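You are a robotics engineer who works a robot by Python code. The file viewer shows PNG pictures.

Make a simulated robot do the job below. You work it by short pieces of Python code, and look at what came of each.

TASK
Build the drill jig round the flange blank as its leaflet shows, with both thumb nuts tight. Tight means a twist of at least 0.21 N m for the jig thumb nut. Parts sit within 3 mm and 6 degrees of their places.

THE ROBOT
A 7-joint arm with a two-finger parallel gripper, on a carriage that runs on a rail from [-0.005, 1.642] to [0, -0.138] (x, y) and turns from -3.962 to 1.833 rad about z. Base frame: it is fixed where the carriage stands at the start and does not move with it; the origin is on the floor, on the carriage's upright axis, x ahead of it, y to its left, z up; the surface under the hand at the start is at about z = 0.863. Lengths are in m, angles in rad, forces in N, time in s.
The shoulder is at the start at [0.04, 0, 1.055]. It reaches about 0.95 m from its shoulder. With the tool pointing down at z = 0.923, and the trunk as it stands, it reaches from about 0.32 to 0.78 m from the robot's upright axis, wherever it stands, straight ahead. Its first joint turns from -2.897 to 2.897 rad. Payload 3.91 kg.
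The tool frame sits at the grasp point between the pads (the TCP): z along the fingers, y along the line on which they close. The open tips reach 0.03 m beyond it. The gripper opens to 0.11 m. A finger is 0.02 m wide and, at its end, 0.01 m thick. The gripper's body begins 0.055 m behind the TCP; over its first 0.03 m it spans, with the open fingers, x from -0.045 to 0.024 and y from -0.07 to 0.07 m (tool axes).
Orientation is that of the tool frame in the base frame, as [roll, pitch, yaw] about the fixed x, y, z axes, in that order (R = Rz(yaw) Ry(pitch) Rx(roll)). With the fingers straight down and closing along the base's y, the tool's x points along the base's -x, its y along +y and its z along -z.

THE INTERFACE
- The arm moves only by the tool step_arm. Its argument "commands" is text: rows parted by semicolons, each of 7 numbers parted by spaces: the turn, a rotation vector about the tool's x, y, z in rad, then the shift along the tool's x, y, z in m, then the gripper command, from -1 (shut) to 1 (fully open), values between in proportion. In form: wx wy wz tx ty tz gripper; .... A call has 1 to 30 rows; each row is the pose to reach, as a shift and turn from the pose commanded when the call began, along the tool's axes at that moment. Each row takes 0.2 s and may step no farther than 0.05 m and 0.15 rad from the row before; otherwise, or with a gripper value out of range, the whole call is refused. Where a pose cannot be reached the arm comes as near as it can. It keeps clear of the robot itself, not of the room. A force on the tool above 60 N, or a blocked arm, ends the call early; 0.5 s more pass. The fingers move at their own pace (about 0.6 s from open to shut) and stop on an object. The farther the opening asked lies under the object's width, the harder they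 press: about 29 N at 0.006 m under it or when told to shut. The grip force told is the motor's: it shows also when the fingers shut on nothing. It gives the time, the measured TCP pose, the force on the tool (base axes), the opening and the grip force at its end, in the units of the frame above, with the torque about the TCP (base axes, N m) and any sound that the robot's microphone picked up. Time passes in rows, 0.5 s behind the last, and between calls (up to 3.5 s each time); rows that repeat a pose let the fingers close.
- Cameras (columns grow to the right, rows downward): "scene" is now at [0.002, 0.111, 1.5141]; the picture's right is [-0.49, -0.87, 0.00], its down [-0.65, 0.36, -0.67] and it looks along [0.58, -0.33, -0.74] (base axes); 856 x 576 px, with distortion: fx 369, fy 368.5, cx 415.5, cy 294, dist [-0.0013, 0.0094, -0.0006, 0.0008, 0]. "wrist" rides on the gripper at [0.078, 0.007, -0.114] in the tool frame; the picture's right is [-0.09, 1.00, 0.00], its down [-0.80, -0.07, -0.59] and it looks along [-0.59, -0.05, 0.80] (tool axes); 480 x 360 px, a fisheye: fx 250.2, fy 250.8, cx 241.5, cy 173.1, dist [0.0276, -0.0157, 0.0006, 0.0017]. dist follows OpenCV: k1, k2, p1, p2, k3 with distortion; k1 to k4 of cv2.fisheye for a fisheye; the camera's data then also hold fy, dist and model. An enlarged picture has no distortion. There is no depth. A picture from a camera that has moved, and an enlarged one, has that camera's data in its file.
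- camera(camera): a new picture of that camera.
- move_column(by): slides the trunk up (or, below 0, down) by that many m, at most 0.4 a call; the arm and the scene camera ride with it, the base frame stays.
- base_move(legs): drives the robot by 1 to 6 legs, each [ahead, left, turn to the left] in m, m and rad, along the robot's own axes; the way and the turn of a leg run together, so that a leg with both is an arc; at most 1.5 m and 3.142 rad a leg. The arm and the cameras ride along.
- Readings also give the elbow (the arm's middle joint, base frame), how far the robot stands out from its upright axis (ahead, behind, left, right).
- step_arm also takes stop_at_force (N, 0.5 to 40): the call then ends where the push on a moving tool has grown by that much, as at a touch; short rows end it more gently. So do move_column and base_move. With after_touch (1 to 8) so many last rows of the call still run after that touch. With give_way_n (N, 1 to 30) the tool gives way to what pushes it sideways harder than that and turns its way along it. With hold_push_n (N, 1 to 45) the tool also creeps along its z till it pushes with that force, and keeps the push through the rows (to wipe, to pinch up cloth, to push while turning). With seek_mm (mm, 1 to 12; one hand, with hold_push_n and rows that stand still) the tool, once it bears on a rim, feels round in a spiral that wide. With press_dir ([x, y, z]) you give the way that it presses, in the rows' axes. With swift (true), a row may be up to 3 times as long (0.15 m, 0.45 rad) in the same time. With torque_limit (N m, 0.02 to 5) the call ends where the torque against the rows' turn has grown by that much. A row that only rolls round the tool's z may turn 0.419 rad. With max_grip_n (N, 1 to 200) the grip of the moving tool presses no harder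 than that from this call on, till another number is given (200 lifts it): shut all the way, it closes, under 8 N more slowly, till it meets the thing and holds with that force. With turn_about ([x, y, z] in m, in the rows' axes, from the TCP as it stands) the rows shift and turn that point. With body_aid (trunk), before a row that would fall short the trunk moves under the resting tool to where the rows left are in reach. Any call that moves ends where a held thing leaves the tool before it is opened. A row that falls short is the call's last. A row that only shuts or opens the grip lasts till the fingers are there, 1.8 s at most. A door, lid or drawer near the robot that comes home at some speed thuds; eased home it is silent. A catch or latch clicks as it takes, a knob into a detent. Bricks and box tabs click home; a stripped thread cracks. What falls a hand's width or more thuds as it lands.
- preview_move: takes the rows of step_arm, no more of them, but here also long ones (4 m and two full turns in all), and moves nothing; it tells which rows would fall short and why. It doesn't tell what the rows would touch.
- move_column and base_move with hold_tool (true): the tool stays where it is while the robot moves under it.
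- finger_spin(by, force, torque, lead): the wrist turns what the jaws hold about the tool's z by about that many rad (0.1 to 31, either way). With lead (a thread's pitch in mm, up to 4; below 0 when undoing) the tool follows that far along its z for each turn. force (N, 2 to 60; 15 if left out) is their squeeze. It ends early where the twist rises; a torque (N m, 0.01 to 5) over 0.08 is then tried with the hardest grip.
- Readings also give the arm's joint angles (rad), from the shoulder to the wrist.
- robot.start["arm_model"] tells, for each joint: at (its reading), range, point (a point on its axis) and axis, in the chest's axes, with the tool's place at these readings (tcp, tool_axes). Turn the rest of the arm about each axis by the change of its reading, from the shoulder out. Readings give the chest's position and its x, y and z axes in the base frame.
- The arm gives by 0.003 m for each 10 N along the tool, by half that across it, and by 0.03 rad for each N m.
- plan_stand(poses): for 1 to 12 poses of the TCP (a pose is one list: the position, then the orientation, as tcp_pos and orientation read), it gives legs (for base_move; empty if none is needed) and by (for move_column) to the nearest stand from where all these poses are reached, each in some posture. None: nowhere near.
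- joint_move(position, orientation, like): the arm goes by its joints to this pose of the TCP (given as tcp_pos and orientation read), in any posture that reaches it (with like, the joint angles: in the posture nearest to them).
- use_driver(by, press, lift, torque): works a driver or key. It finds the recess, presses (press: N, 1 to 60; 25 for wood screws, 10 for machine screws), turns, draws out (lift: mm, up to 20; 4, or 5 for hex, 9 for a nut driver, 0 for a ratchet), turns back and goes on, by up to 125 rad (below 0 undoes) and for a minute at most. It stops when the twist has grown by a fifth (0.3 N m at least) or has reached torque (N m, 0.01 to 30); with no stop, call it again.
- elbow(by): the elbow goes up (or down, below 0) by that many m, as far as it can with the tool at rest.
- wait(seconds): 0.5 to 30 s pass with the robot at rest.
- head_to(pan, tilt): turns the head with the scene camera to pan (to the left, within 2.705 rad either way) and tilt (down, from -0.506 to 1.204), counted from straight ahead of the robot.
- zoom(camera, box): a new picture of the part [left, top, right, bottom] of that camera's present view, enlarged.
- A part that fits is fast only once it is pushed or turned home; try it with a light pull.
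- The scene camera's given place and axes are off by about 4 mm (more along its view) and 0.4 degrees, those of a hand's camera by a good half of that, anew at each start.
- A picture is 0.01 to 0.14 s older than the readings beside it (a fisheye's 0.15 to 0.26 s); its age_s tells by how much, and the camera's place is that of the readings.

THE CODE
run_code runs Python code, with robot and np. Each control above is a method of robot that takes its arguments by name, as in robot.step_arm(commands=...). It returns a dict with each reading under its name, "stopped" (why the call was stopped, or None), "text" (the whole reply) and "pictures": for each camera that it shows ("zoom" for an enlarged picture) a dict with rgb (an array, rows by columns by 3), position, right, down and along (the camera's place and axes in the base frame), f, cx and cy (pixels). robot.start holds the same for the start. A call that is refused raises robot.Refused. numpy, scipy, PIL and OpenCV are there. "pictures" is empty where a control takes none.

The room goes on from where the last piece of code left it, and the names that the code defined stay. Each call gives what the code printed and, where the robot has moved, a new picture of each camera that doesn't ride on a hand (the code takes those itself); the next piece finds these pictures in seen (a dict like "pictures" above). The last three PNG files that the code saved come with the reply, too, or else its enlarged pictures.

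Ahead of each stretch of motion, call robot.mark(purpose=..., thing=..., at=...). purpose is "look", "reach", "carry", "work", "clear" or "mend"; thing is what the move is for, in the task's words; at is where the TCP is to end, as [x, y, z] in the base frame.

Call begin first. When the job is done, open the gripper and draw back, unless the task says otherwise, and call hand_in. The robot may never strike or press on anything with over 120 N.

Request:
begin()

```text
The code runs in /workdir/runs/start0.
t: 0.0
tcp_pos: [0.3846, -0.3049, 1.2154]
orientation: [-3.141, 0.002, -3.141]
ft_force: [0.6, -0.7, -0.9]
moment: [0.01, -0.03, -0.03]
width: 0.1099
finger_force: 0.1
joint angles: [0.698, 0.164, -0.03, 1.52, 0.005, 1.459, -0.728]
elbow: [0.1164, -0.0651, 1.4231]
trunk travel left (down, up): [-0.5, 0.09]
robot x, y, heading: [-0.0013, -0.0044, 0.003]
stands out: [0.44, 0.209, 1.853, 0.375]
chest position: [-0.0009, 0.0003, 1.0549]
chest axes: [[1.0, 0.0, 0.0], [0.0, 1.0, 0.0], [0.0, 0.0, 1.0]]
head pan, tilt: [-0.511, 0.836]
at 0 s; pictures: scene
```

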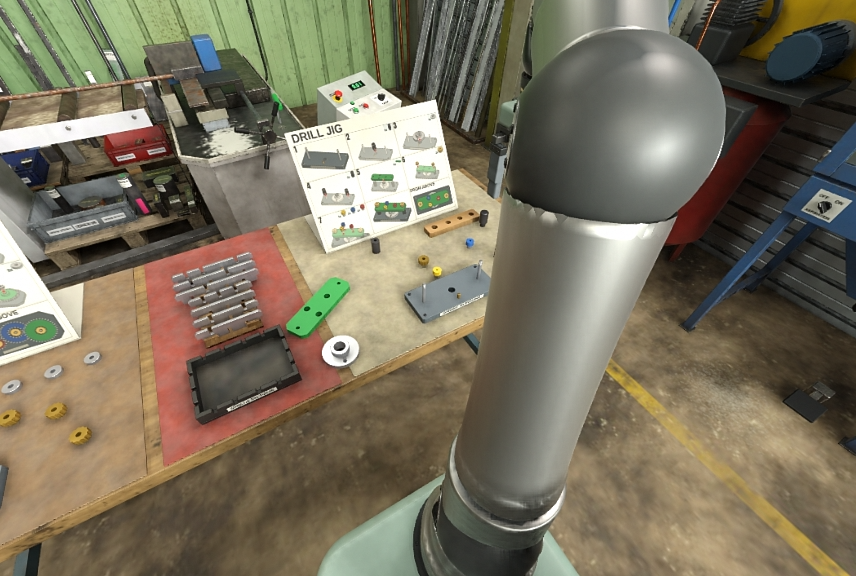

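```python
from PIL import Image
import json
def save(p,name):
    Image.fromarray(p['rgb'].astype(np.uint8)).save(name)
print({k:(v if k not in('pictures',) else None) for k,v in robot.start.items()})
z=robot.zoom(camera='scene',box=[275,90,475,260])
p=z['pictures']['zoom']; print(p['rgb'].shape,{k:v for k,v in p.items() if k!='rgb'})
save(p,'a.png')
z=robot.zoom(camera='scene',box=[270,190,510,380])
save(z['pictures']['zoom'],'b.png')
w=robot.camera(camera='wrist'); save(w['pictures']['wrist'],'c.png')
print({k:v for k,v in w['pictures']['wrist'].items() if k!='rgb'})
```

```text
{'stopped': None, 'text': 't: 0.0\ntcp_pos: [0.3846, -0.3049, 1.2154]\norientation: [-3.141, 0.002, -3.141]\nft_force: [0.6, -0.7, -0.9]\nmoment: [0.01, -0.03, -0.03]\nwidth: 0.1099\nfinger_force: 0.1\njoint angles: [0.698, 0.164, -0.03, 1.52, 0.005, 1.459, -0.728]\nelbow: [0.1164, -0.0651, 1.4231]\ntrunk travel left (down, up): [-0.5, 0.09]\nrobot x, y, heading: [-0.0013, -0.0044, 0.003]\nstands out: [0.44, 0.209, 1.853, 0.375]\nchest position: [-0.0009, 0.0003, 1.0549]\nchest axes: [[1.0, 0.0, 0.0], [0.0, 1.0, 0.0], [0.0, 0.0, 1.0]]\nhead pan, tilt: [-0.511, 0.836]', 't': 0.0, 'tcp_pos': [0.3846, -0.3049, 1.2154], 'orientation': [-3.141, 0.002, -3.141], 'ft_force': [0.6, -0.7, -0.9], 'moment': [0.01, -0.03, -0.03], 'width': 0.1099, 'finger_force': 0.1, 'joint angles': [0.698, 0.164, -0.03, 1.52, 0.005, 1.459, -0.728], 'elbow': [0.1164, -0.0651, 1.4231], 'trunk travel left (down, up)': [-0.5, 0.09], 'robot x, y, heading': [-0.0013, -0.0044, 0.003], 'stands out': [0.44, 0.209, 1.853, 0.375], 'chest position': [-0.0009, 0.0003, 1.0549], 'chest axes': [[1.0, 0.0, 0.0], [0.0, 1.0, 0.0], [0.0, 0.0, 1.0]], 'head pan, tilt': [-0.511, 0.836], 'pictures': None, 'arm_model': {'at': [0.69743, 0.16336, -0.03037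, 1.52001, 0.00489, 1.45857, -0.72798], 'range': [[-2.86234, 2.86234], [-1.46608, 2.05949], [-2.56563, 2.56563], [0.03491, 2.56563], [-2.86234, 2.86234], [-2.00713, 2.00713], [-3.00197, 3.00197]], 'point': [[0.04, 0.0, -0.16], [0.04, 0.0, 0.0], [0.0542, -0.0119, 0.1125], [0.1152, -0.0645, 0.3688], [0.2039, -0.1433, 0.3934], [0.3855, -0.3052, 0.366], [0.3855, -0.3052, 0.296]], 'axis': [[0.0, 0.0, -1.0], [0.6422, 0.7665, 0.0], [0.1246, -0.1044, 0.9867], [0.6649, 0.7469, -0.0049], [0.7418, -0.6612, -0.1121], [0.6654, 0.7465, 0.0], [-0.0001, 0.0, -1.0]], 'slides': [False, False, False, False, False, False, False], 'tcp': [0.3855, -0.3052, 0.161], 'tool_axes': [[-1.0, 0.0, 0.0001], [0.0, 1.0, 0.0], [-0.0001, 0.0, -1.0]]}}
(575, 856, 3) {'position': array([0.002 , 0.111 , 1.5141]), 'right': array([-0.4891, -0.8722,  0.    ]), 'down': array([-0.6474,  0.3631, -0.6701]), 'along': array([ 0.5845, -0.3278, -0.7423]), 'f': 1248.3, 'cx': 565.2, 'cy': 689.9, 'age_s': 0.054}
{'position': array([ 0.3089, -0.2979,  1.3299]), 'right': array([8.810e-02, 9.961e-01, 3.000e-04]), 'down': array([ 0.8007, -0.0711,  0.5948]), 'along': array([ 0.5925, -0.0521, -0.8039]), 'f': 250.2, 'cx': 241.5, 'cy': 173.1, 'fy': 250.8, 'dist': array([ 0.0276, -0.0157,  0.0006,  0.0017]), 'model': 'fisheye', 'age_s': 0.256}
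at 0 s; pictures: a.png, b.png, c.png
```

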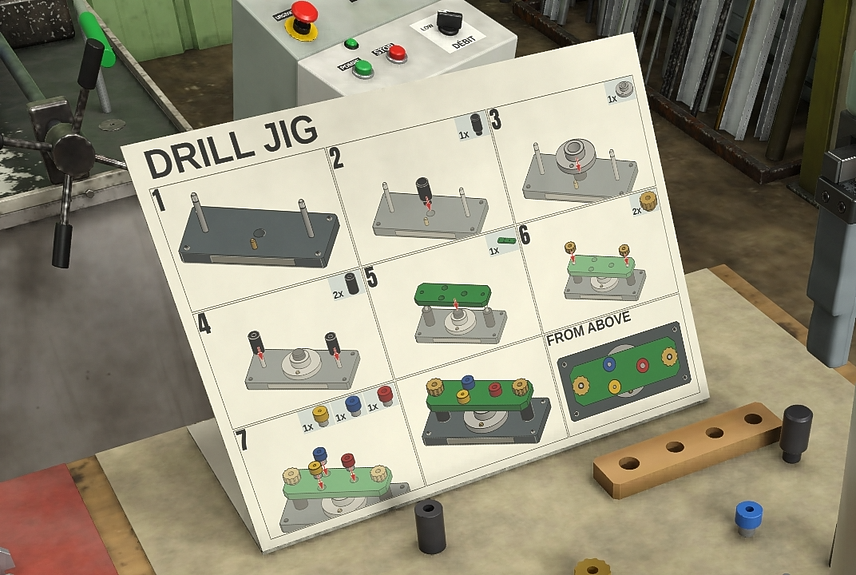

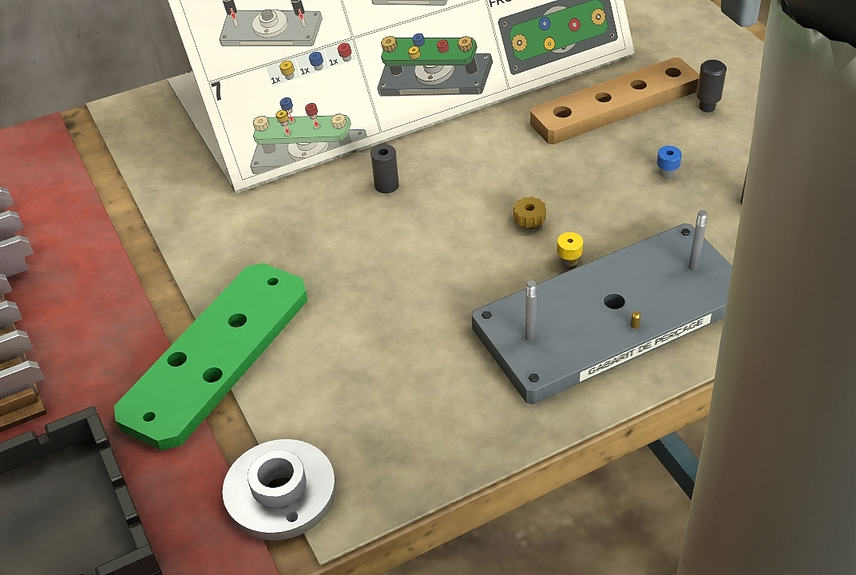

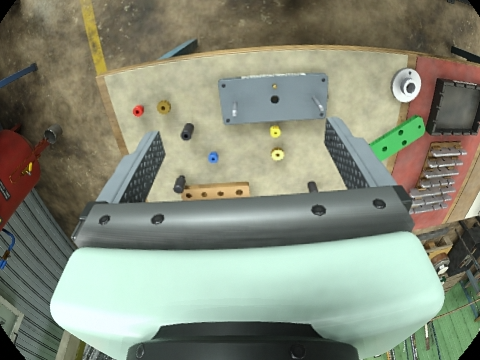

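```python
for n,b in zip('abc',[[288,110,378,200],[350,100,450,180],[380,150,465,225]]):
    z=robot.zoom(camera='scene',box=b); save(z['pictures']['zoom'],n+'.png')
```

```text
at 0 s; pictures: a.png, b.png, c.png
```

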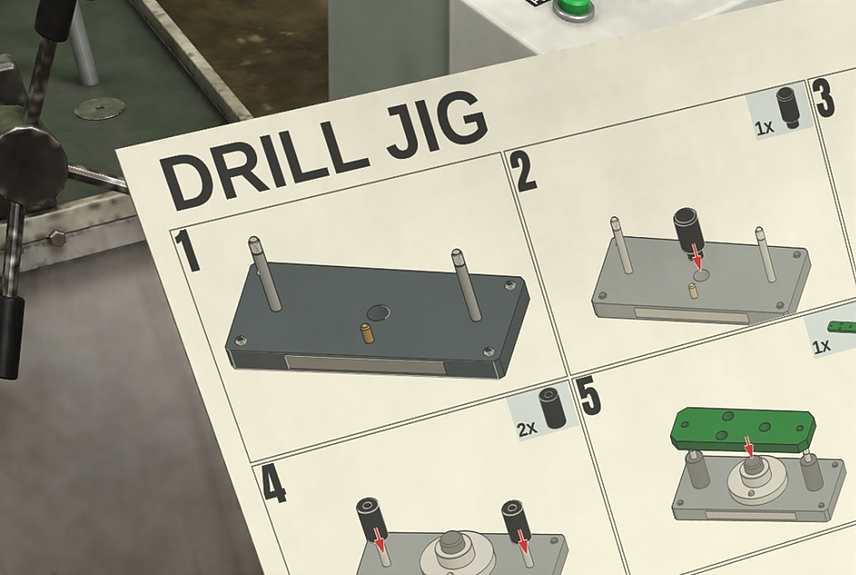

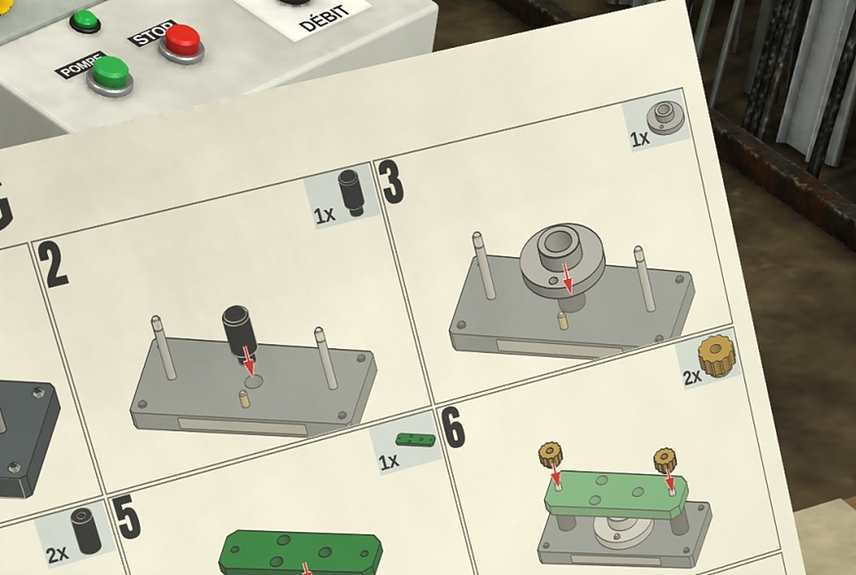

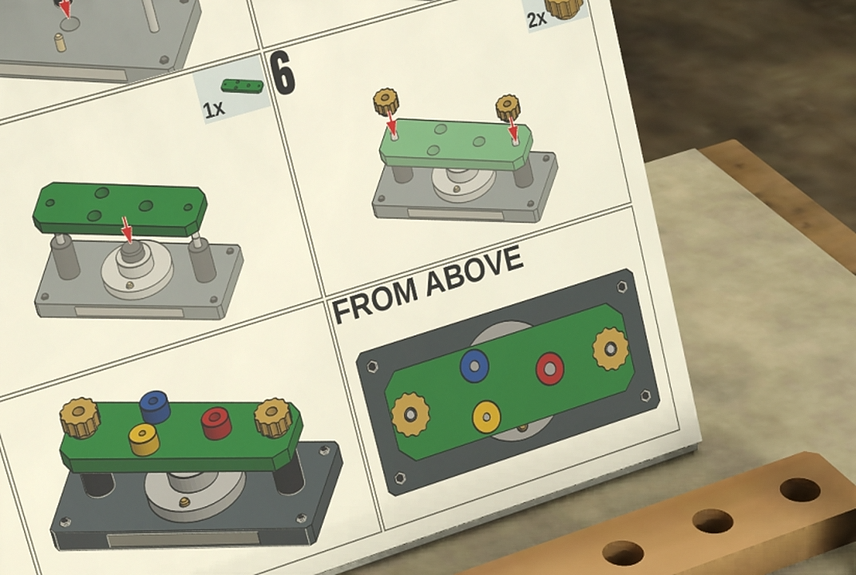

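```python
z=robot.zoom(camera='scene',box=[315,185,415,255]); save(z['pictures']['zoom'],'a.png')
z=robot.zoom(camera='wrist',box=[115,60,275,210]); save(z['pictures']['zoom'],'b.png')
z=robot.zoom(camera='wrist',box=[255,50,445,210]); save(z['pictures']['zoom'],'c.png')
```

```text
at 0 s; pictures: a.png, b.png, c.png
```

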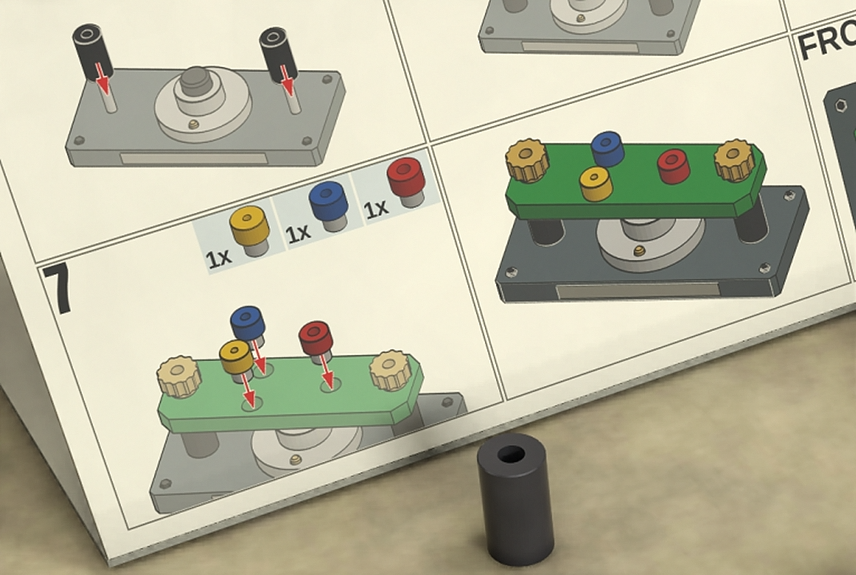

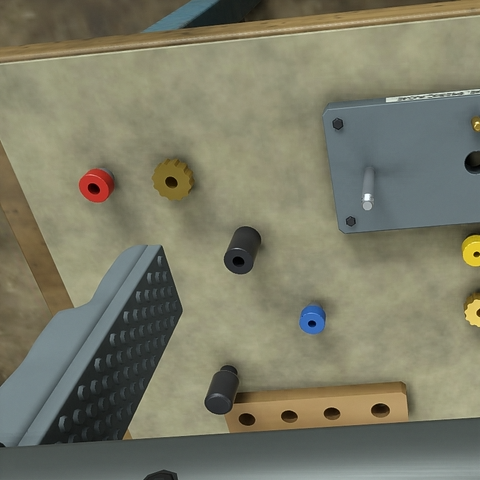

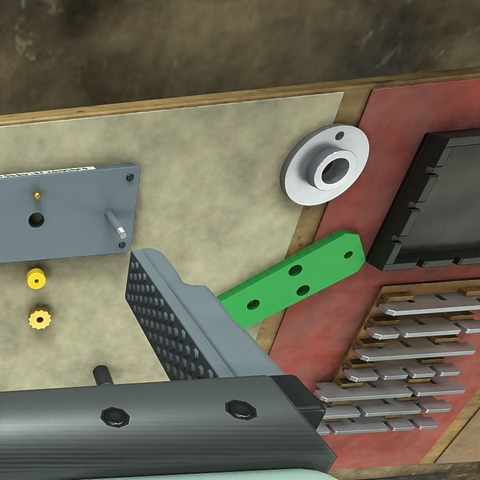

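```python
import cv2
from scipy.spatial.transform import Rotation as Rot
from scipy.optimize import least_squares
from PIL import ImageDraw
np.set_printoptions(precision=4,suppress=True,linewidth=150)
def camR(p): return np.array([p['right'],p['down'],p['along']]).T
def ray(p,u,v):
    fx=p['f']; fy=p.get('fy',fx)
    if 'dist' in p and p['dist'] is not None and np.any(p['dist']):
        K=np.array([[fx,0,p['cx']],[0,fy,p['cy']],[0,0,1.]])
        pt=np.array([[[u,v]]],float)
        if p.get('model')=='fisheye': x,y=cv2.fisheye.undistortPoints(pt,K,np.array(p['dist'],float))[0,0]
        else: x,y=cv2.undistortPoints(pt,K,np.array(p['dist'],float))[0,0]
    else: x,y=(u-p['cx'])/fx,(v-p['cy'])/fy
    d=camR(p)@np.array([x,y,1.]); return np.array(p['position']),d/np.linalg.norm(d)
def onz(p,u,v,z):
    o,d=ray(p,u,v); return o+d*(z-o[2])/d[2]
def proj(p,X):
    X=np.atleast_2d(np.array(X,float)); c=(X-np.array(p['position']))@camR(p)
    fx=p['f']; fy=p.get('fy',fx)
    K=np.array([[fx,0,p['cx']],[0,fy,p['cy']],[0,0,1.]])
    if 'dist' in p and p['dist'] is not None and np.any(p['dist']):
        if p.get('model')=='fisheye': return cv2.fisheye.projectPoints(c.reshape(-1,1,3),np.zeros(3),np.zeros(3),K,np.array(p['dist'],float))[0].reshape(-1,2)
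        return cv2.projectPoints(c,np.zeros(3),np.zeros(3),K,np.array(p['dist'],float))[0].reshape(-1,2)
    return np.c_[c[:,0]/c[:,2]*fx+p['cx'],c[:,1]/c[:,2]*fy+p['cy']]
def tri(*rs):
    A=np.zeros((3,3));b=np.zeros(3)
    for o,d in rs:
        M=np.eye(3)-np.outer(d,d);A+=M;b+=M@o
    X=np.linalg.solve(A,b)
    return X,[float(np.linalg.norm(np.cross(X-o,d))) for o,d in rs]
def zm(cam,box): return robot.zoom(camera=cam,box=[int(round(b)) for b in box])['pictures']['zoom']
def cam(c): return robot.camera(camera=c)['pictures'][c]
def zat(camname,X,half,full=None):
    full=full or cam(camname)
    u,v=proj(full,X)[0]
    H,W=full['rgb'].shape[:2]
    hw=half*(W/H if camname=='scene' else 1)
    u=min(max(u,hw),W-hw); v=min(max(v,half),H-half)
    return zm(camname,[u-hw,v-half,u+hw,v+half])
def show(p,name,s=1,pts=None,grid=0):
    im=Image.fromarray(p['rgb'].astype(np.uint8))
    if s!=1: im=im.resize((int(im.width*s),int(im.height*s)),Image.LANCZOS)
    d=ImageDraw.Draw(im)
    if pts is not None:
        for u,v in proj(p,pts):
            u=(u+.5)*s-.5;v=(v+.5)*s-.5
            d.point((u,v),fill=(255,0,255)); 
    im.save(name); return im
S0=cam('scene');W0=cam('wrist')
Sb=zm('scene',[392,245,512,325]); show(Sb,'a.png')
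Wb=zm('wrist',[212,50,336,174]); show(Wb,'b.png',2)
print({k:v for k,v in Wb.items() if k!='rgb'},Wb['rgb'].shape)
print({k:v for k,v in Sb.items() if k!='rgb'},Sb['rgb'].shape)
```

```text
{'position': array([ 0.3089, -0.2979,  1.3299]), 'right': array([0.0881, 0.9961, 0.0003]), 'down': array([ 0.8007, -0.0711,  0.5948]), 'along': array([ 0.5925, -0.0521, -0.8039]), 'f': 853.8, 'cx': 111.0, 'cy': 476.8, 'age_s': 0.256} (480, 480, 3)
{'position': array([0.002 , 0.111 , 1.5141]), 'right': array([-0.4891, -0.8722,  0.    ]), 'down': array([-0.6474,  0.3631, -0.6701]), 'along': array([ 0.5845, -0.3278, -0.7423]), 'f': 2633.6, 'cx': 167.6, 'cy': 351.4, 'age_s': 0.054} (575, 856, 3)
at 0 s; pictures: a.png, b.png
```

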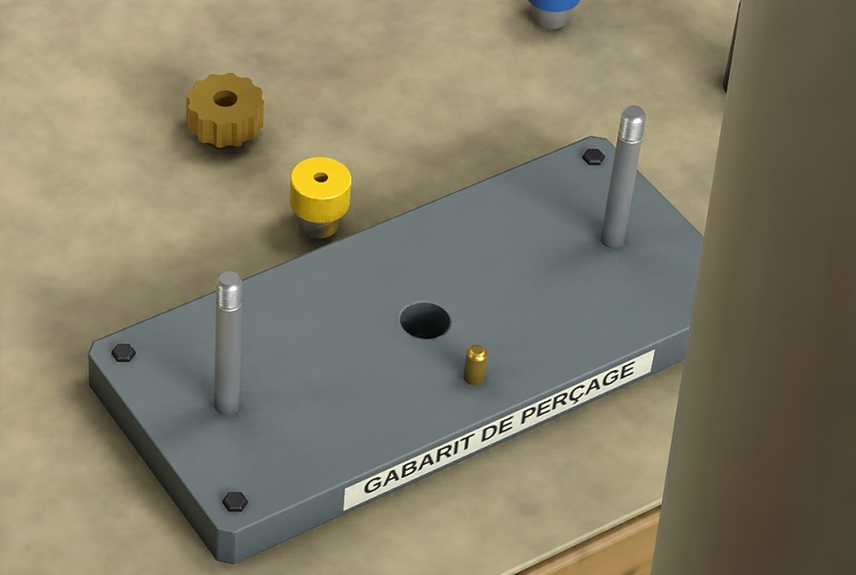

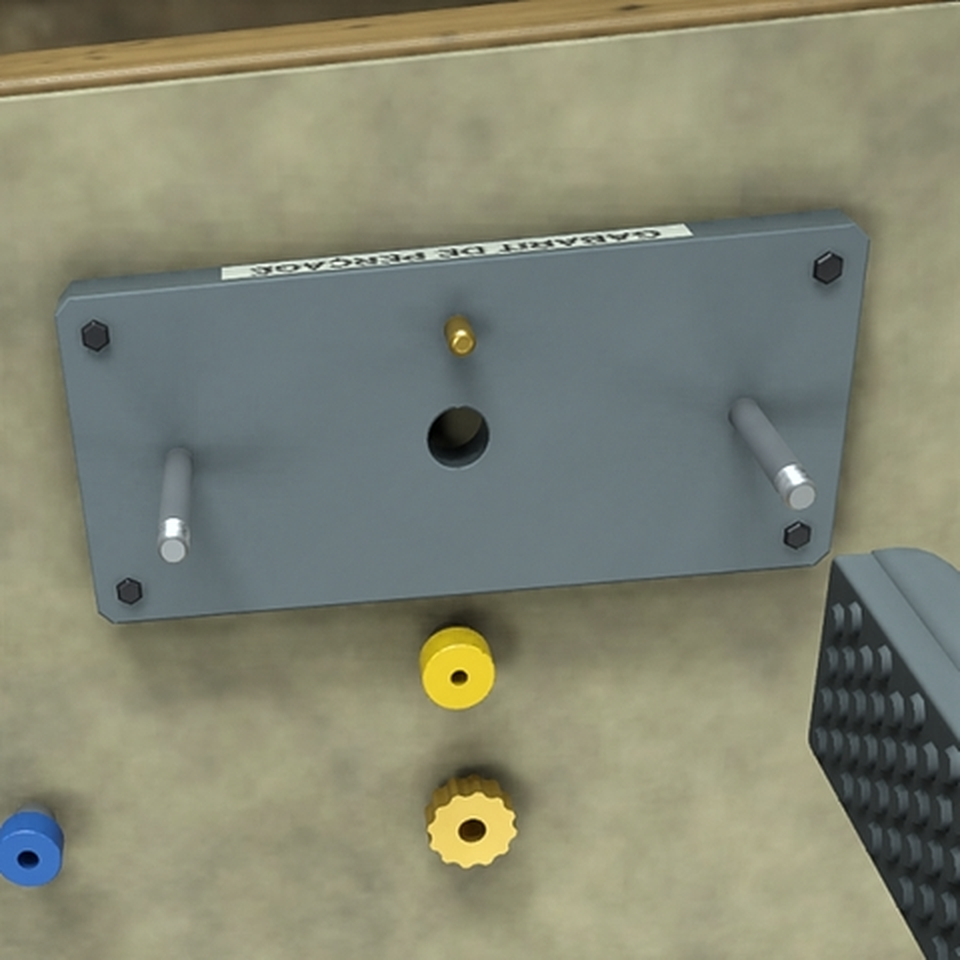

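```python
def h(u,s=2): return (u+.5)/s-.5
F={'hole':((425,320),(458.5,436)),'studL':((229,278),(801,495)),'studR':((633,112),(173,549)),'dowel':((477,350),(461.5,341)),
'b1':((123,351),(797,535)),'b2':((235,500),(827,267)),'b3':((594,155),(129,591)),'yel':((321,177),(458.5,677)),'nut1':((226,99),(472,830))}
for k,(a,b) in F.items():
    X,e=tri(ray(Sb,*a),ray(Wb,h(b[0]),h(b[1]))); print(k,X,np.round(e,4))
Sc=zm('scene',[275,268,395,375]); show(Sc,'a.png')
Wc=zm('wrist',[350,55,450,165]); show(Wc,'b.png',2)
Wd=zm('wrist',[125,90,235,200]); show(Wd,'c.png',2)
Sd=zm('scene',[415,195,505,255]);
```

```text
hole [ 0.4734 -0.2494  0.8796] [0.001 0.001]
studL [ 0.4739 -0.1743  0.9375] [0.0007 0.0007]
studR [ 0.4744 -0.3249  0.9371] [0.0008 0.0008]
dowel [ 0.4448 -0.2497  0.8921] [0.0007 0.0007]
b1 [ 0.5094 -0.1562  0.8803] [0.001 0.001]
b2 [ 0.438  -0.1566  0.8803] [0.0009 0.0009]
b3 [ 0.5094 -0.3425  0.8809] [0.001 0.001]
yel [ 0.5413 -0.2506  0.8871] [0.0011 0.0011]
nut1 [ 0.598  -0.2461  0.8801] [0.0013 0.0013]
at 0 s; pictures: a.png, b.png, c.png
```

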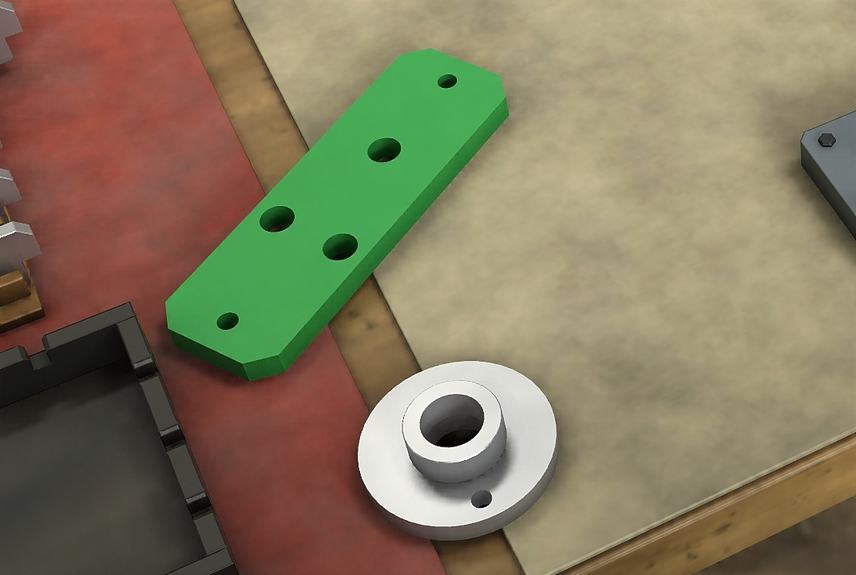

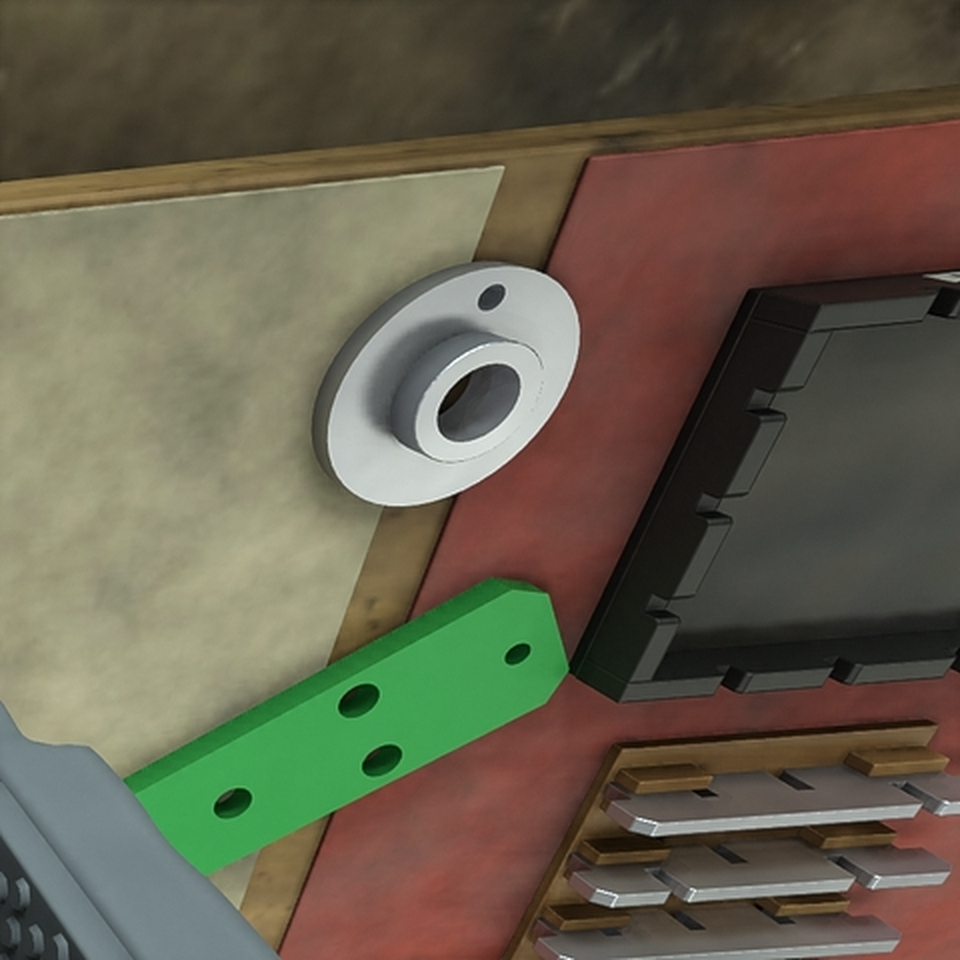

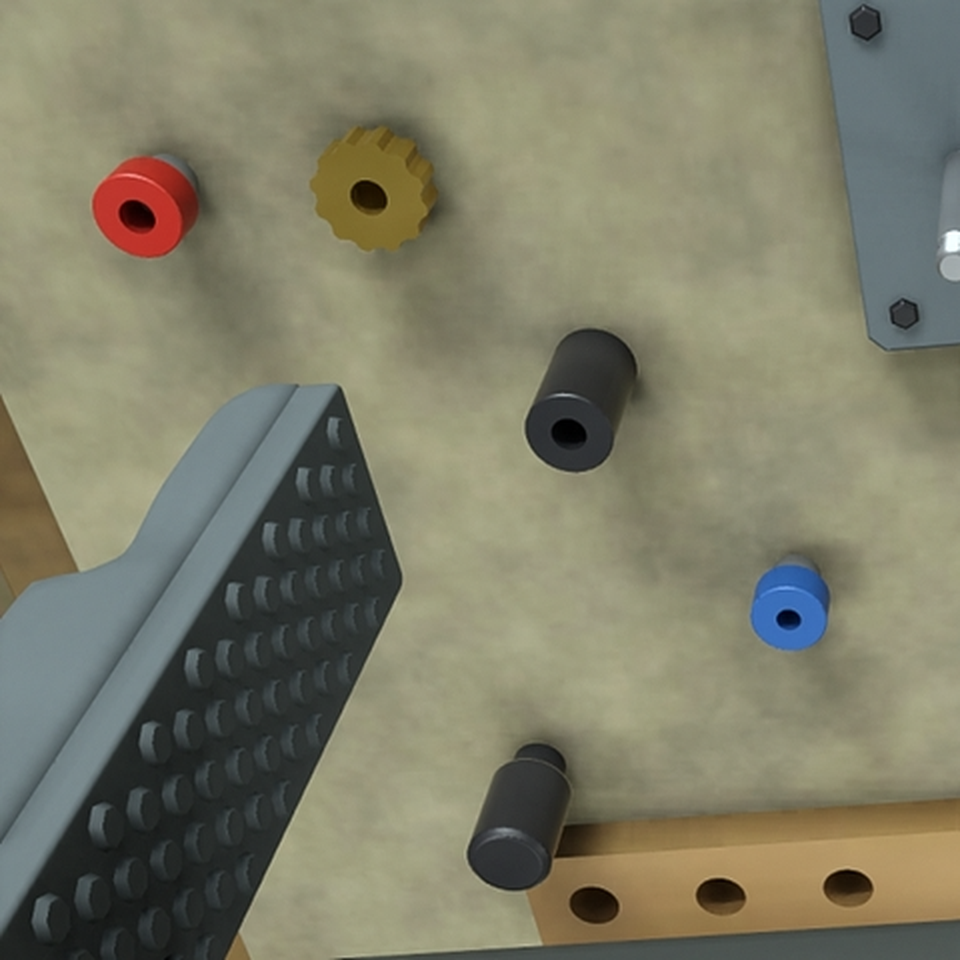

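```python
F={'flhub':((452,420),(480,402)),'flhole':((481.5,498.5),(491,297)),'pl_end1':((227.5,320.5),(517,654)),'pl_a':((340,246.5),(359,700)),'pl_b':((277,218),(382,760)),'pl_c':((384,149.5),(233,803))}
P={}
for k,(a,b) in F.items():
    X,e=tri(ray(Sc,*a),ray(Wc,h(b[0]),h(b[1]))); print(k,X,np.round(e,4)); P[k]=X
print('pl_end2',onz(Sc,447,81,P['pl_c'][2]))
show(Sd,'a.png')
Se=zm('scene',[345,215,415,270]); show(Se,'b.png')
Sf=zm('scene',[310,325,370,375]); show(Sf,'c.png')
```

```text
flhub [0.4469 0.0393 0.8886] [0.0012 0.0012]
flhole [0.4186 0.0409 0.8742] [0.0012 0.0012]
pl_end1 [0.5451 0.0988 0.876 ] [0.0014 0.0014]
pl_a [0.5594 0.0465 0.876 ] [0.0013 0.0013]
pl_b [0.5868 0.0644 0.8763] [0.0013 0.0013]
pl_c [0.6019 0.0118 0.8759] [0.0014 0.0014]
pl_end2 [ 0.6254 -0.0272  0.8759]
at 0 s; pictures: a.png, b.png, c.png
```

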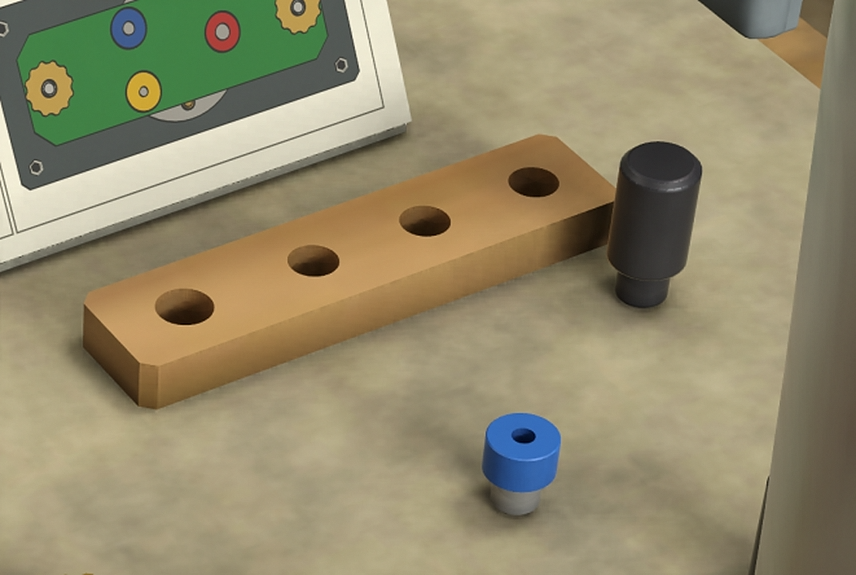

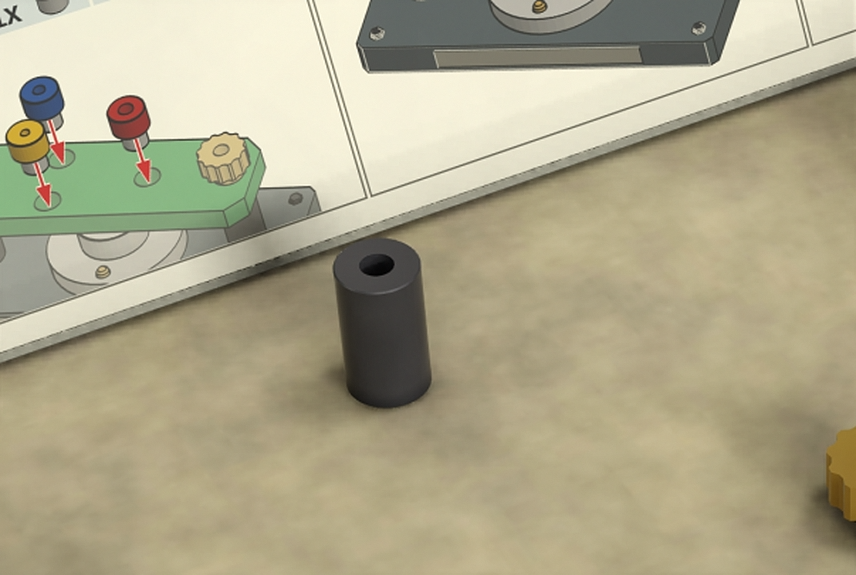

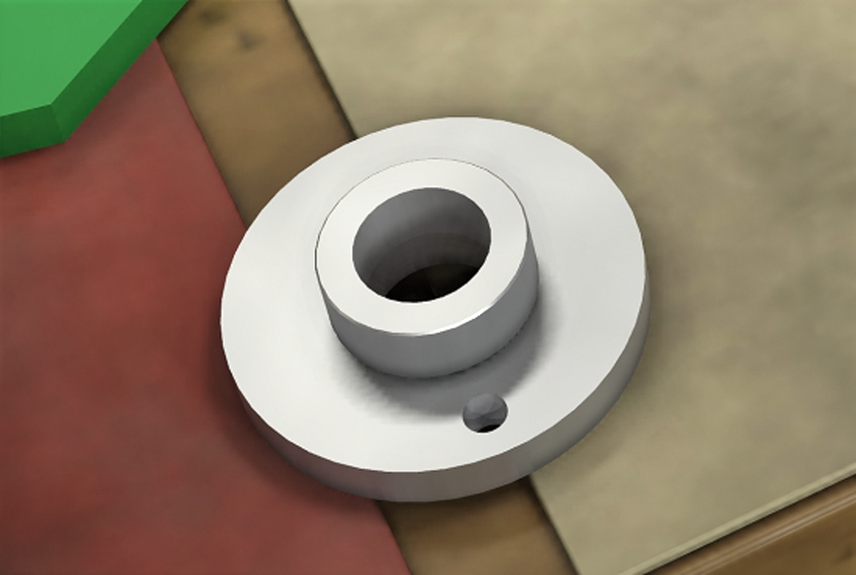

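```python
for k,(a,b) in {'pin':((660.5,163),(509,860)),'blue':((523,436),(788,619))}.items():
    X,e=tri(ray(Sd,*a),ray(Wd,h(b[0]),h(b[1]))); print(k,X,np.round(e,4)); P[k]=X
def wid(p,u1,v1,u2,v2,z): return np.linalg.norm(onz(p,u1,v1,z)-onz(p,u2,v2,z))
print('pin body d',wid(Sd,617,172,702,172,0.905),'shank',wid(Sd,616,290,668,290,0.865))
print('blue head',wid(Sd,485,438,560,436,0.887),'shank',wid(Sd,491,497,538,497,0.865))
print('base hole',wid(Sb,400,320,451,320,0.8796),'stud',wid(Sb,216,350,240,350,0.905),'dowel',wid(Sb,464.5,370,487.5,370,.885))
print('nut',wid(Sb,186,100,265,100,.880),'nuthole',wid(Sb,214,99,238,99,.880),'yel',wid(Sb,290,178,352,178,.887))
print('spacer',wid(Se,333,265,421,265,.90),wid(Se,359,265,395,265,.90))
print('flange',wid(Sf,221,295,646,295,.874),wid(Sf,315,245,527,245,.8886),wid(Sf,352,244,491,244,.8886),wid(Sf,462,413,508,413,.874))
print('plate holes',wid(Sc,216.5,320.5,238.5,320.5,.876),wid(Sc,322.5,246.5,357.5,246.5,.876))
# heights of things standing on table
for z0 in (0.862,0.863,0.864):
    b=onz(Se,389,381,z0); 
    o,d=ray(Se,377,265); X,e=tri((o,d),(b,np.array([0,0,1.]))); print('spacer1',b,X,e)
    b=onz(Sd,642,290,z0); print('pin base',b)
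    b=onz(Sd,514.5,499,z0); print('blue base',b)
for k,(u,v,z) in {'red':(137,215,.887),'nut2':(369,197,.880),'sp2':(569,432,.903)}.items():
    P[k]=onz(Wd,h(u),h(v),z); print(k,P[k])
print('sp2 base',onz(Wd,h(593),h(367),.863))
for u,v in [(165,300),(167,329),(244,364),(280,354),(506,96),(501,76),(431,48),(402,53)]: print(onz(Sc,u,v,.876))
print('leaflet', onz(S0,326,252,.863),onz(S0,458,207,.863))
```

```text
pin [ 0.6509 -0.4702  0.9109] [0.0006 0.0006]
blue [ 0.5927 -0.3841  0.8866] [0.001 0.001]
pin body d 0.024773143159383938 shank 0.015561798608515955
blue head 0.020844496632097087 shank 0.013220004356248496
base hole 0.016732535295404177 stud 0.007481152880320289 dowel 0.0073544065705630785
nut 0.02804022542914372 nuthole 0.008521746002248257 yel 0.02114467371891395
spacer 0.021759453768113352 0.008901594723319195
flange 0.07597910412977917 0.03738555200298788 0.024516856995201636 0.008045929547358381
plate holes 0.008827590806763888 0.014495915079860216
spacer1 [ 0.6997 -0.1606  0.862 ] [ 0.6997 -0.1607  0.8999] [1.4659424739356379e-05, 1.4659424739364268e-05]
pin base [ 0.6531 -0.4739  0.862 ]
blue base [ 0.593  -0.3856  0.862 ]
spacer1 [ 0.6986 -0.1602  0.863 ] [ 0.6986 -0.1602  0.9009] [1.4636944406908523e-05, 1.4636944407022409e-05]
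pin base [ 0.6521 -0.473   0.863 ]
blue base [ 0.5921 -0.3848  0.863 ]
spacer1 [ 0.6975 -0.1598  0.864 ] [ 0.6975 -0.1598  0.9018] [1.4614464074590657e-05, 1.461446407462584e-05]
pin base [ 0.6511 -0.4721  0.864 ]
blue base [ 0.5912 -0.3841  0.864 ]
red [ 0.4667 -0.5195  0.887 ]
nut2 [ 0.4697 -0.4661  0.88  ]
sp2 [ 0.5243 -0.4256  0.903 ]
sp2 base [ 0.5262 -0.427   0.863 ]
[0.5657 0.1174 0.876 ]
[0.5509 0.1208 0.876 ]
[0.5192 0.0992 0.876 ]
[0.517  0.0853 0.876 ]
[ 0.6038 -0.0467  0.876 ]
[ 0.6164 -0.0494  0.876 ]
[ 0.6483 -0.0285  0.876 ]
[ 0.6517 -0.0159  0.876 ]
leaflet [ 0.7617 -0.043   0.863 ] [ 0.761  -0.4617  0.863 ]
at 0 s; pictures: none, as the robot has not moved
```

```python
pi=np.pi
def O(yaw): return [pi,0,pi+yaw]
poses=[[.651,-.471,.915]+O(0),[.651,-.471,.99]+O(0),[.473,-.249,.93]+O(0),[.447,.039,.905]+O(0),[.699,-.160,.915]+O(0),[.524,-.426,.915]+O(0),[.467,-.52,.9]+O(0),
[.585,.036,.895]+O(np.radians(-57.5)),[.473,-.249,.95]+O(-pi/2),[.585,.036,.895]+O(np.radians(122.5)),[.473,-.249,.95]+O(pi/2)]
r=robot.plan_stand(poses=poses); print(r['text'])
Sg=zm('scene',[440,60,560,220]); show(Sg,'a.png')
```

```text
legs: [[0.0005, -0.1421, 0.0], [0.0, 0.0, -0.262]]
by: 0.0
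at 0 s; pictures: scene, a.png
```

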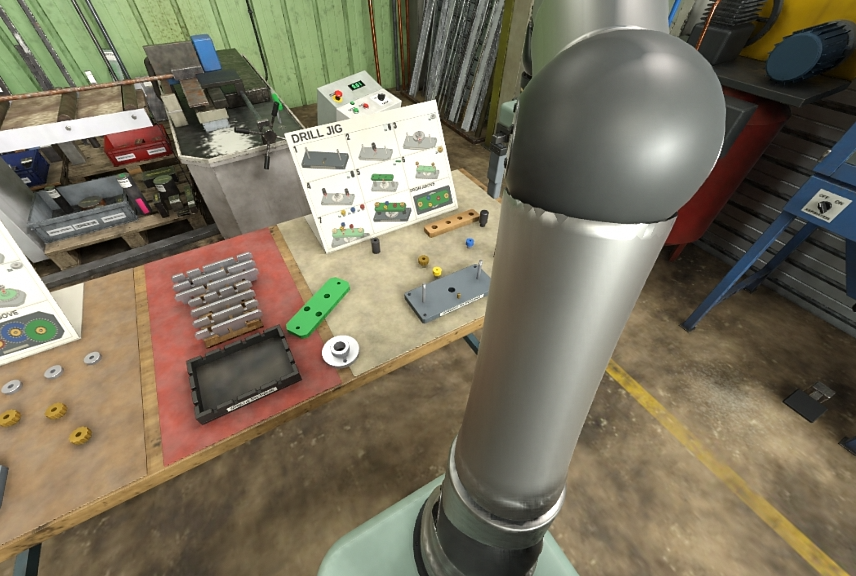

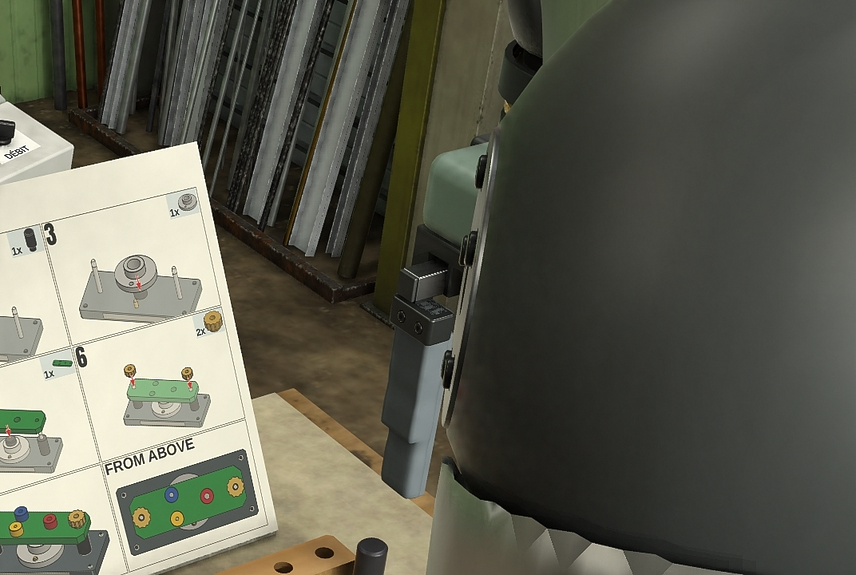

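```python
LOG=[]
def pose(r): return np.array(r['tcp_pos'],float),Rot.from_euler('xyz',r['orientation'])
def Rdown(yaw): return Rot.from_euler('xyz',[pi,0,pi+yaw])
def brief(r):
    print({k:r.get(k) for k in ('t','tcp_pos','orientation','ft_force','moment','width','finger_force','stopped')})
    std=('t:','tcp_pos','orientation','ft_force','moment','width','finger_force','joint angles','elbow','trunk travel','robot x','stands out','chest ','head pan')
    for l in r['text'].split('\n'):
        if not l.startswith(std): print('  >',l)
VIEWS={'W0':[W0,Wb,Wc,Wd,robot.start],'S0':[S0,Sb,Sc,Sd,Se,Sf]}
robot.mark(purpose='reach',thing='locating pin',at=[.651,-.471,.918])
r=robot.base_move(legs=[[0.0004,-0.135,0]]); print(r['text']); last=r
W1=cam('wrist'); show(W1,'a.png',2)
```

```text
t: 1.4
tcp_pos: [0.3865, -0.437, 1.2155]
orientation: [-3.141, 0.002, -3.141]
ft_force: [0.3, 0.6, 0.2]
moment: [-0.04, 0.04, -0.01]
width: 0.1099
finger_force: 0.0
joint angles: [0.698, 0.164, -0.03, 1.52, 0.005, 1.459, -0.728]
elbow: [0.1177, -0.1949, 1.4275]
trunk travel left (down, up): [-0.5, 0.09]
robot x, y, heading: [-0.0001, -0.1288, 0.004]
stands out: [0.441, 0.209, 1.983, 0.375]
chest position: [0.0004, -0.1303, 1.0561]
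chest axes: [[1.0, 0.0, -0.0002], [0.0, 1.0, 0.0002], [0.0002, -0.0002, 1.0]]
head pan, tilt: [-0.511, 0.836]
at 1 s; pictures: scene, a.png
```

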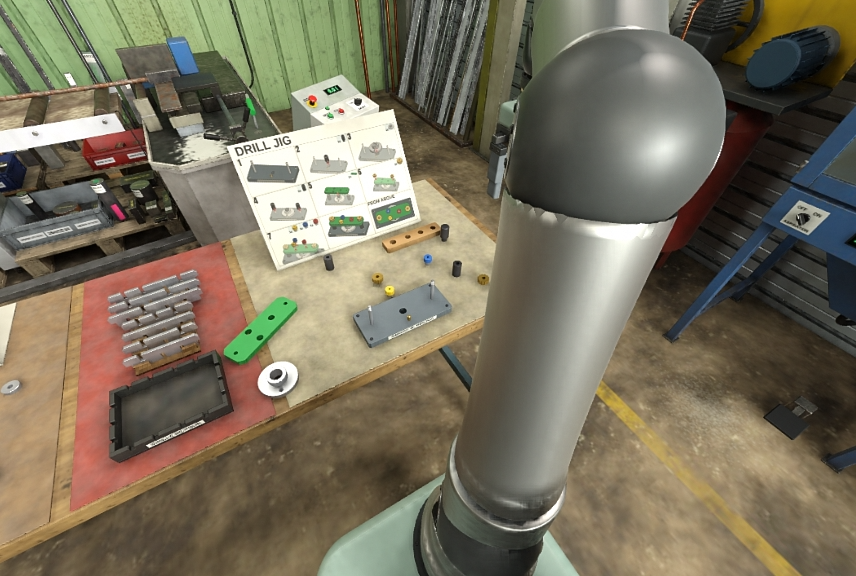

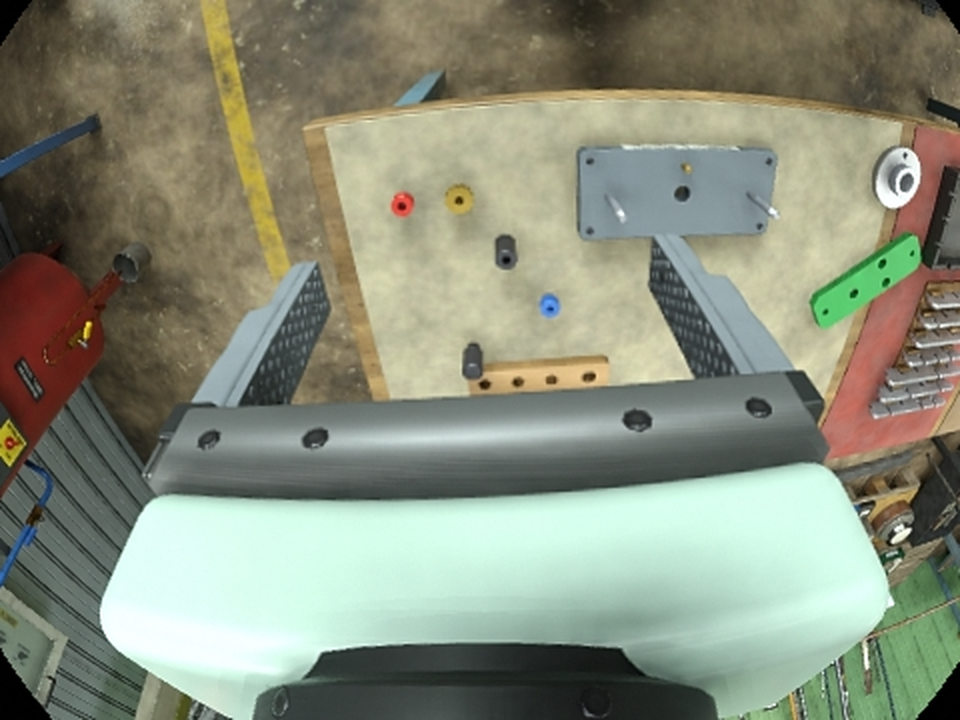

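```python
r1=last
S1=cam('scene')
S1b=zm('scene',[345,265,465,350]); show(S1b,'a.png')
S1d=zm('scene',[395,215,505,295]); show(S1d,'b.png')
W1b=zm('wrist',[280,45,400,165]); show(W1b,'c.png',2)
W1d=zm('wrist',[185,85,295,195])
W1f=zm('wrist',[90,120,180,210]); W1g=zm('wrist',[315,105,405,195])
S1c=zm('scene',[210,290,340,405]); S1e=zm('scene',[300,240,370,290])
print({k:v for k,v in W1.items() if k!='rgb'});print({k:v for k,v in S1.items() if k!='rgb'})
```

```text
{'position': array([ 0.3087, -0.4302,  1.3299]), 'right': array([0.0904, 0.9959, 0.0003]), 'down': array([ 0.8011, -0.0728,  0.5941]), 'along': array([ 0.5918, -0.0535, -0.8043]), 'f': 250.2, 'cx': 241.5, 'cy': 173.1, 'fy': 250.8, 'dist': array([ 0.0276, -0.0157,  0.0006,  0.0017]), 'model': 'fisheye', 'age_s': 0.258}
{'position': array([ 0.0031, -0.02  ,  1.5141]), 'right': array([-0.4891, -0.8722, -0.0001]), 'down': array([-0.6475,  0.3632, -0.6699]), 'along': array([ 0.5844, -0.3276, -0.7424]), 'f': 369.0, 'cx': 415.5, 'cy': 294.0, 'fy': 368.5, 'dist': array([-0.0013,  0.0094, -0.0006,  0.0008,  0.    ]), 'model': 'radial', 'age_s': 0.056}
at 1 s; pictures: a.png, b.png, c.png
```

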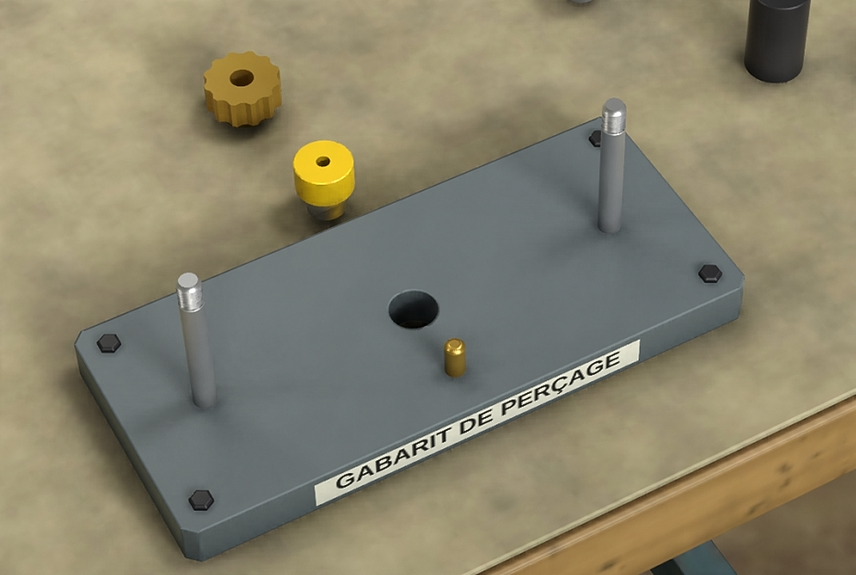

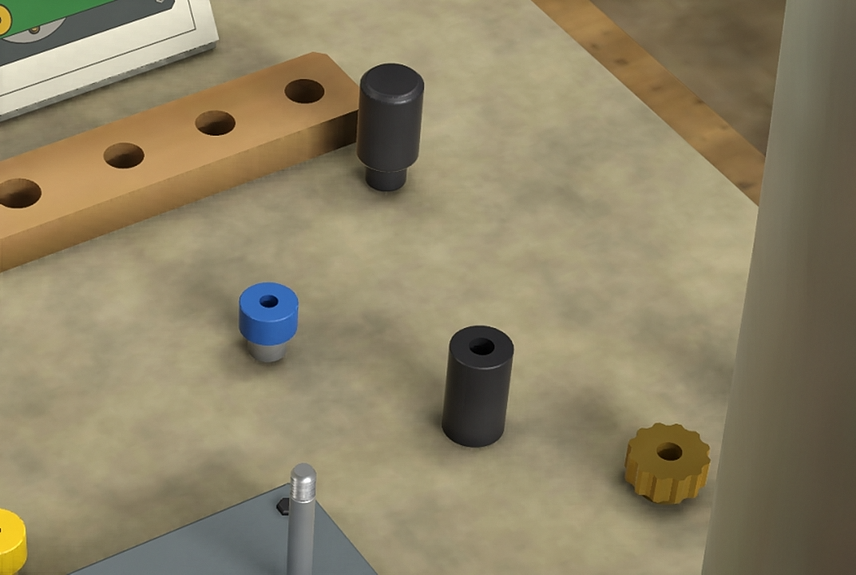

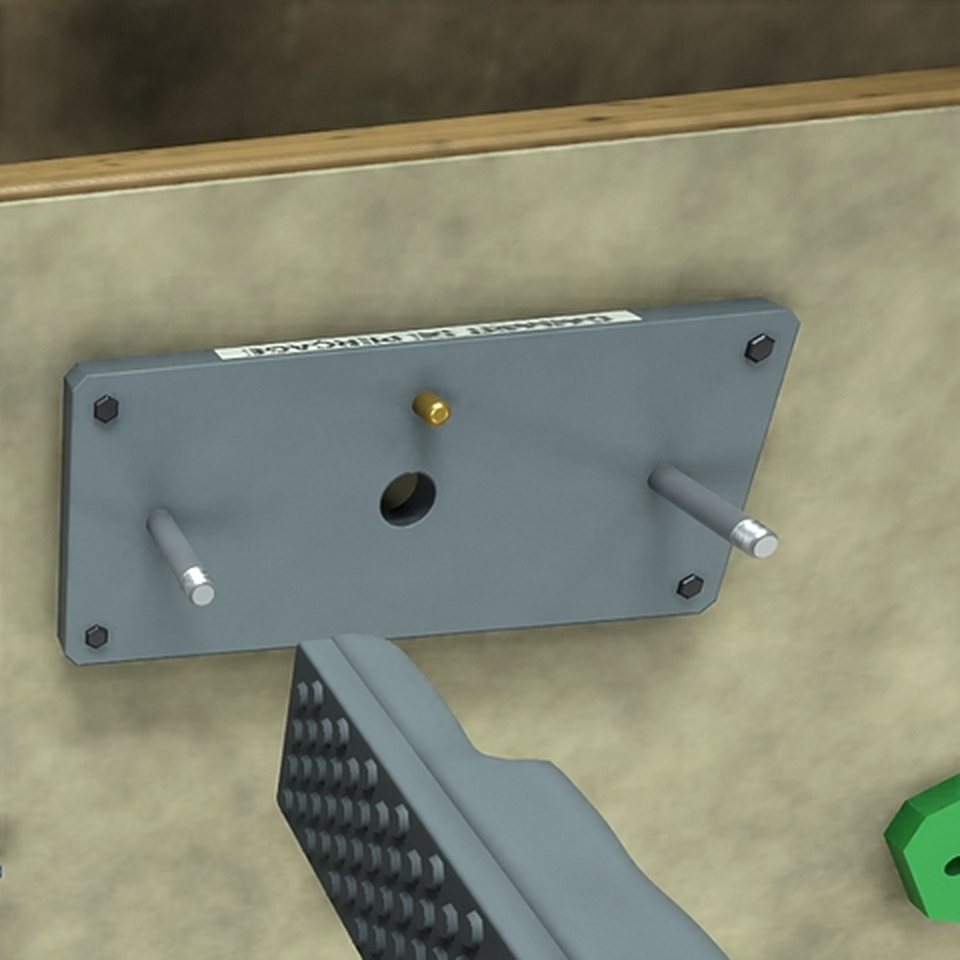

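```python
show(W1d,'a.png',2);show(W1f,'b.png',2);show(W1g,'c.png',2)
```

```text
at 1 s; pictures: a.png, b.png, c.png
```

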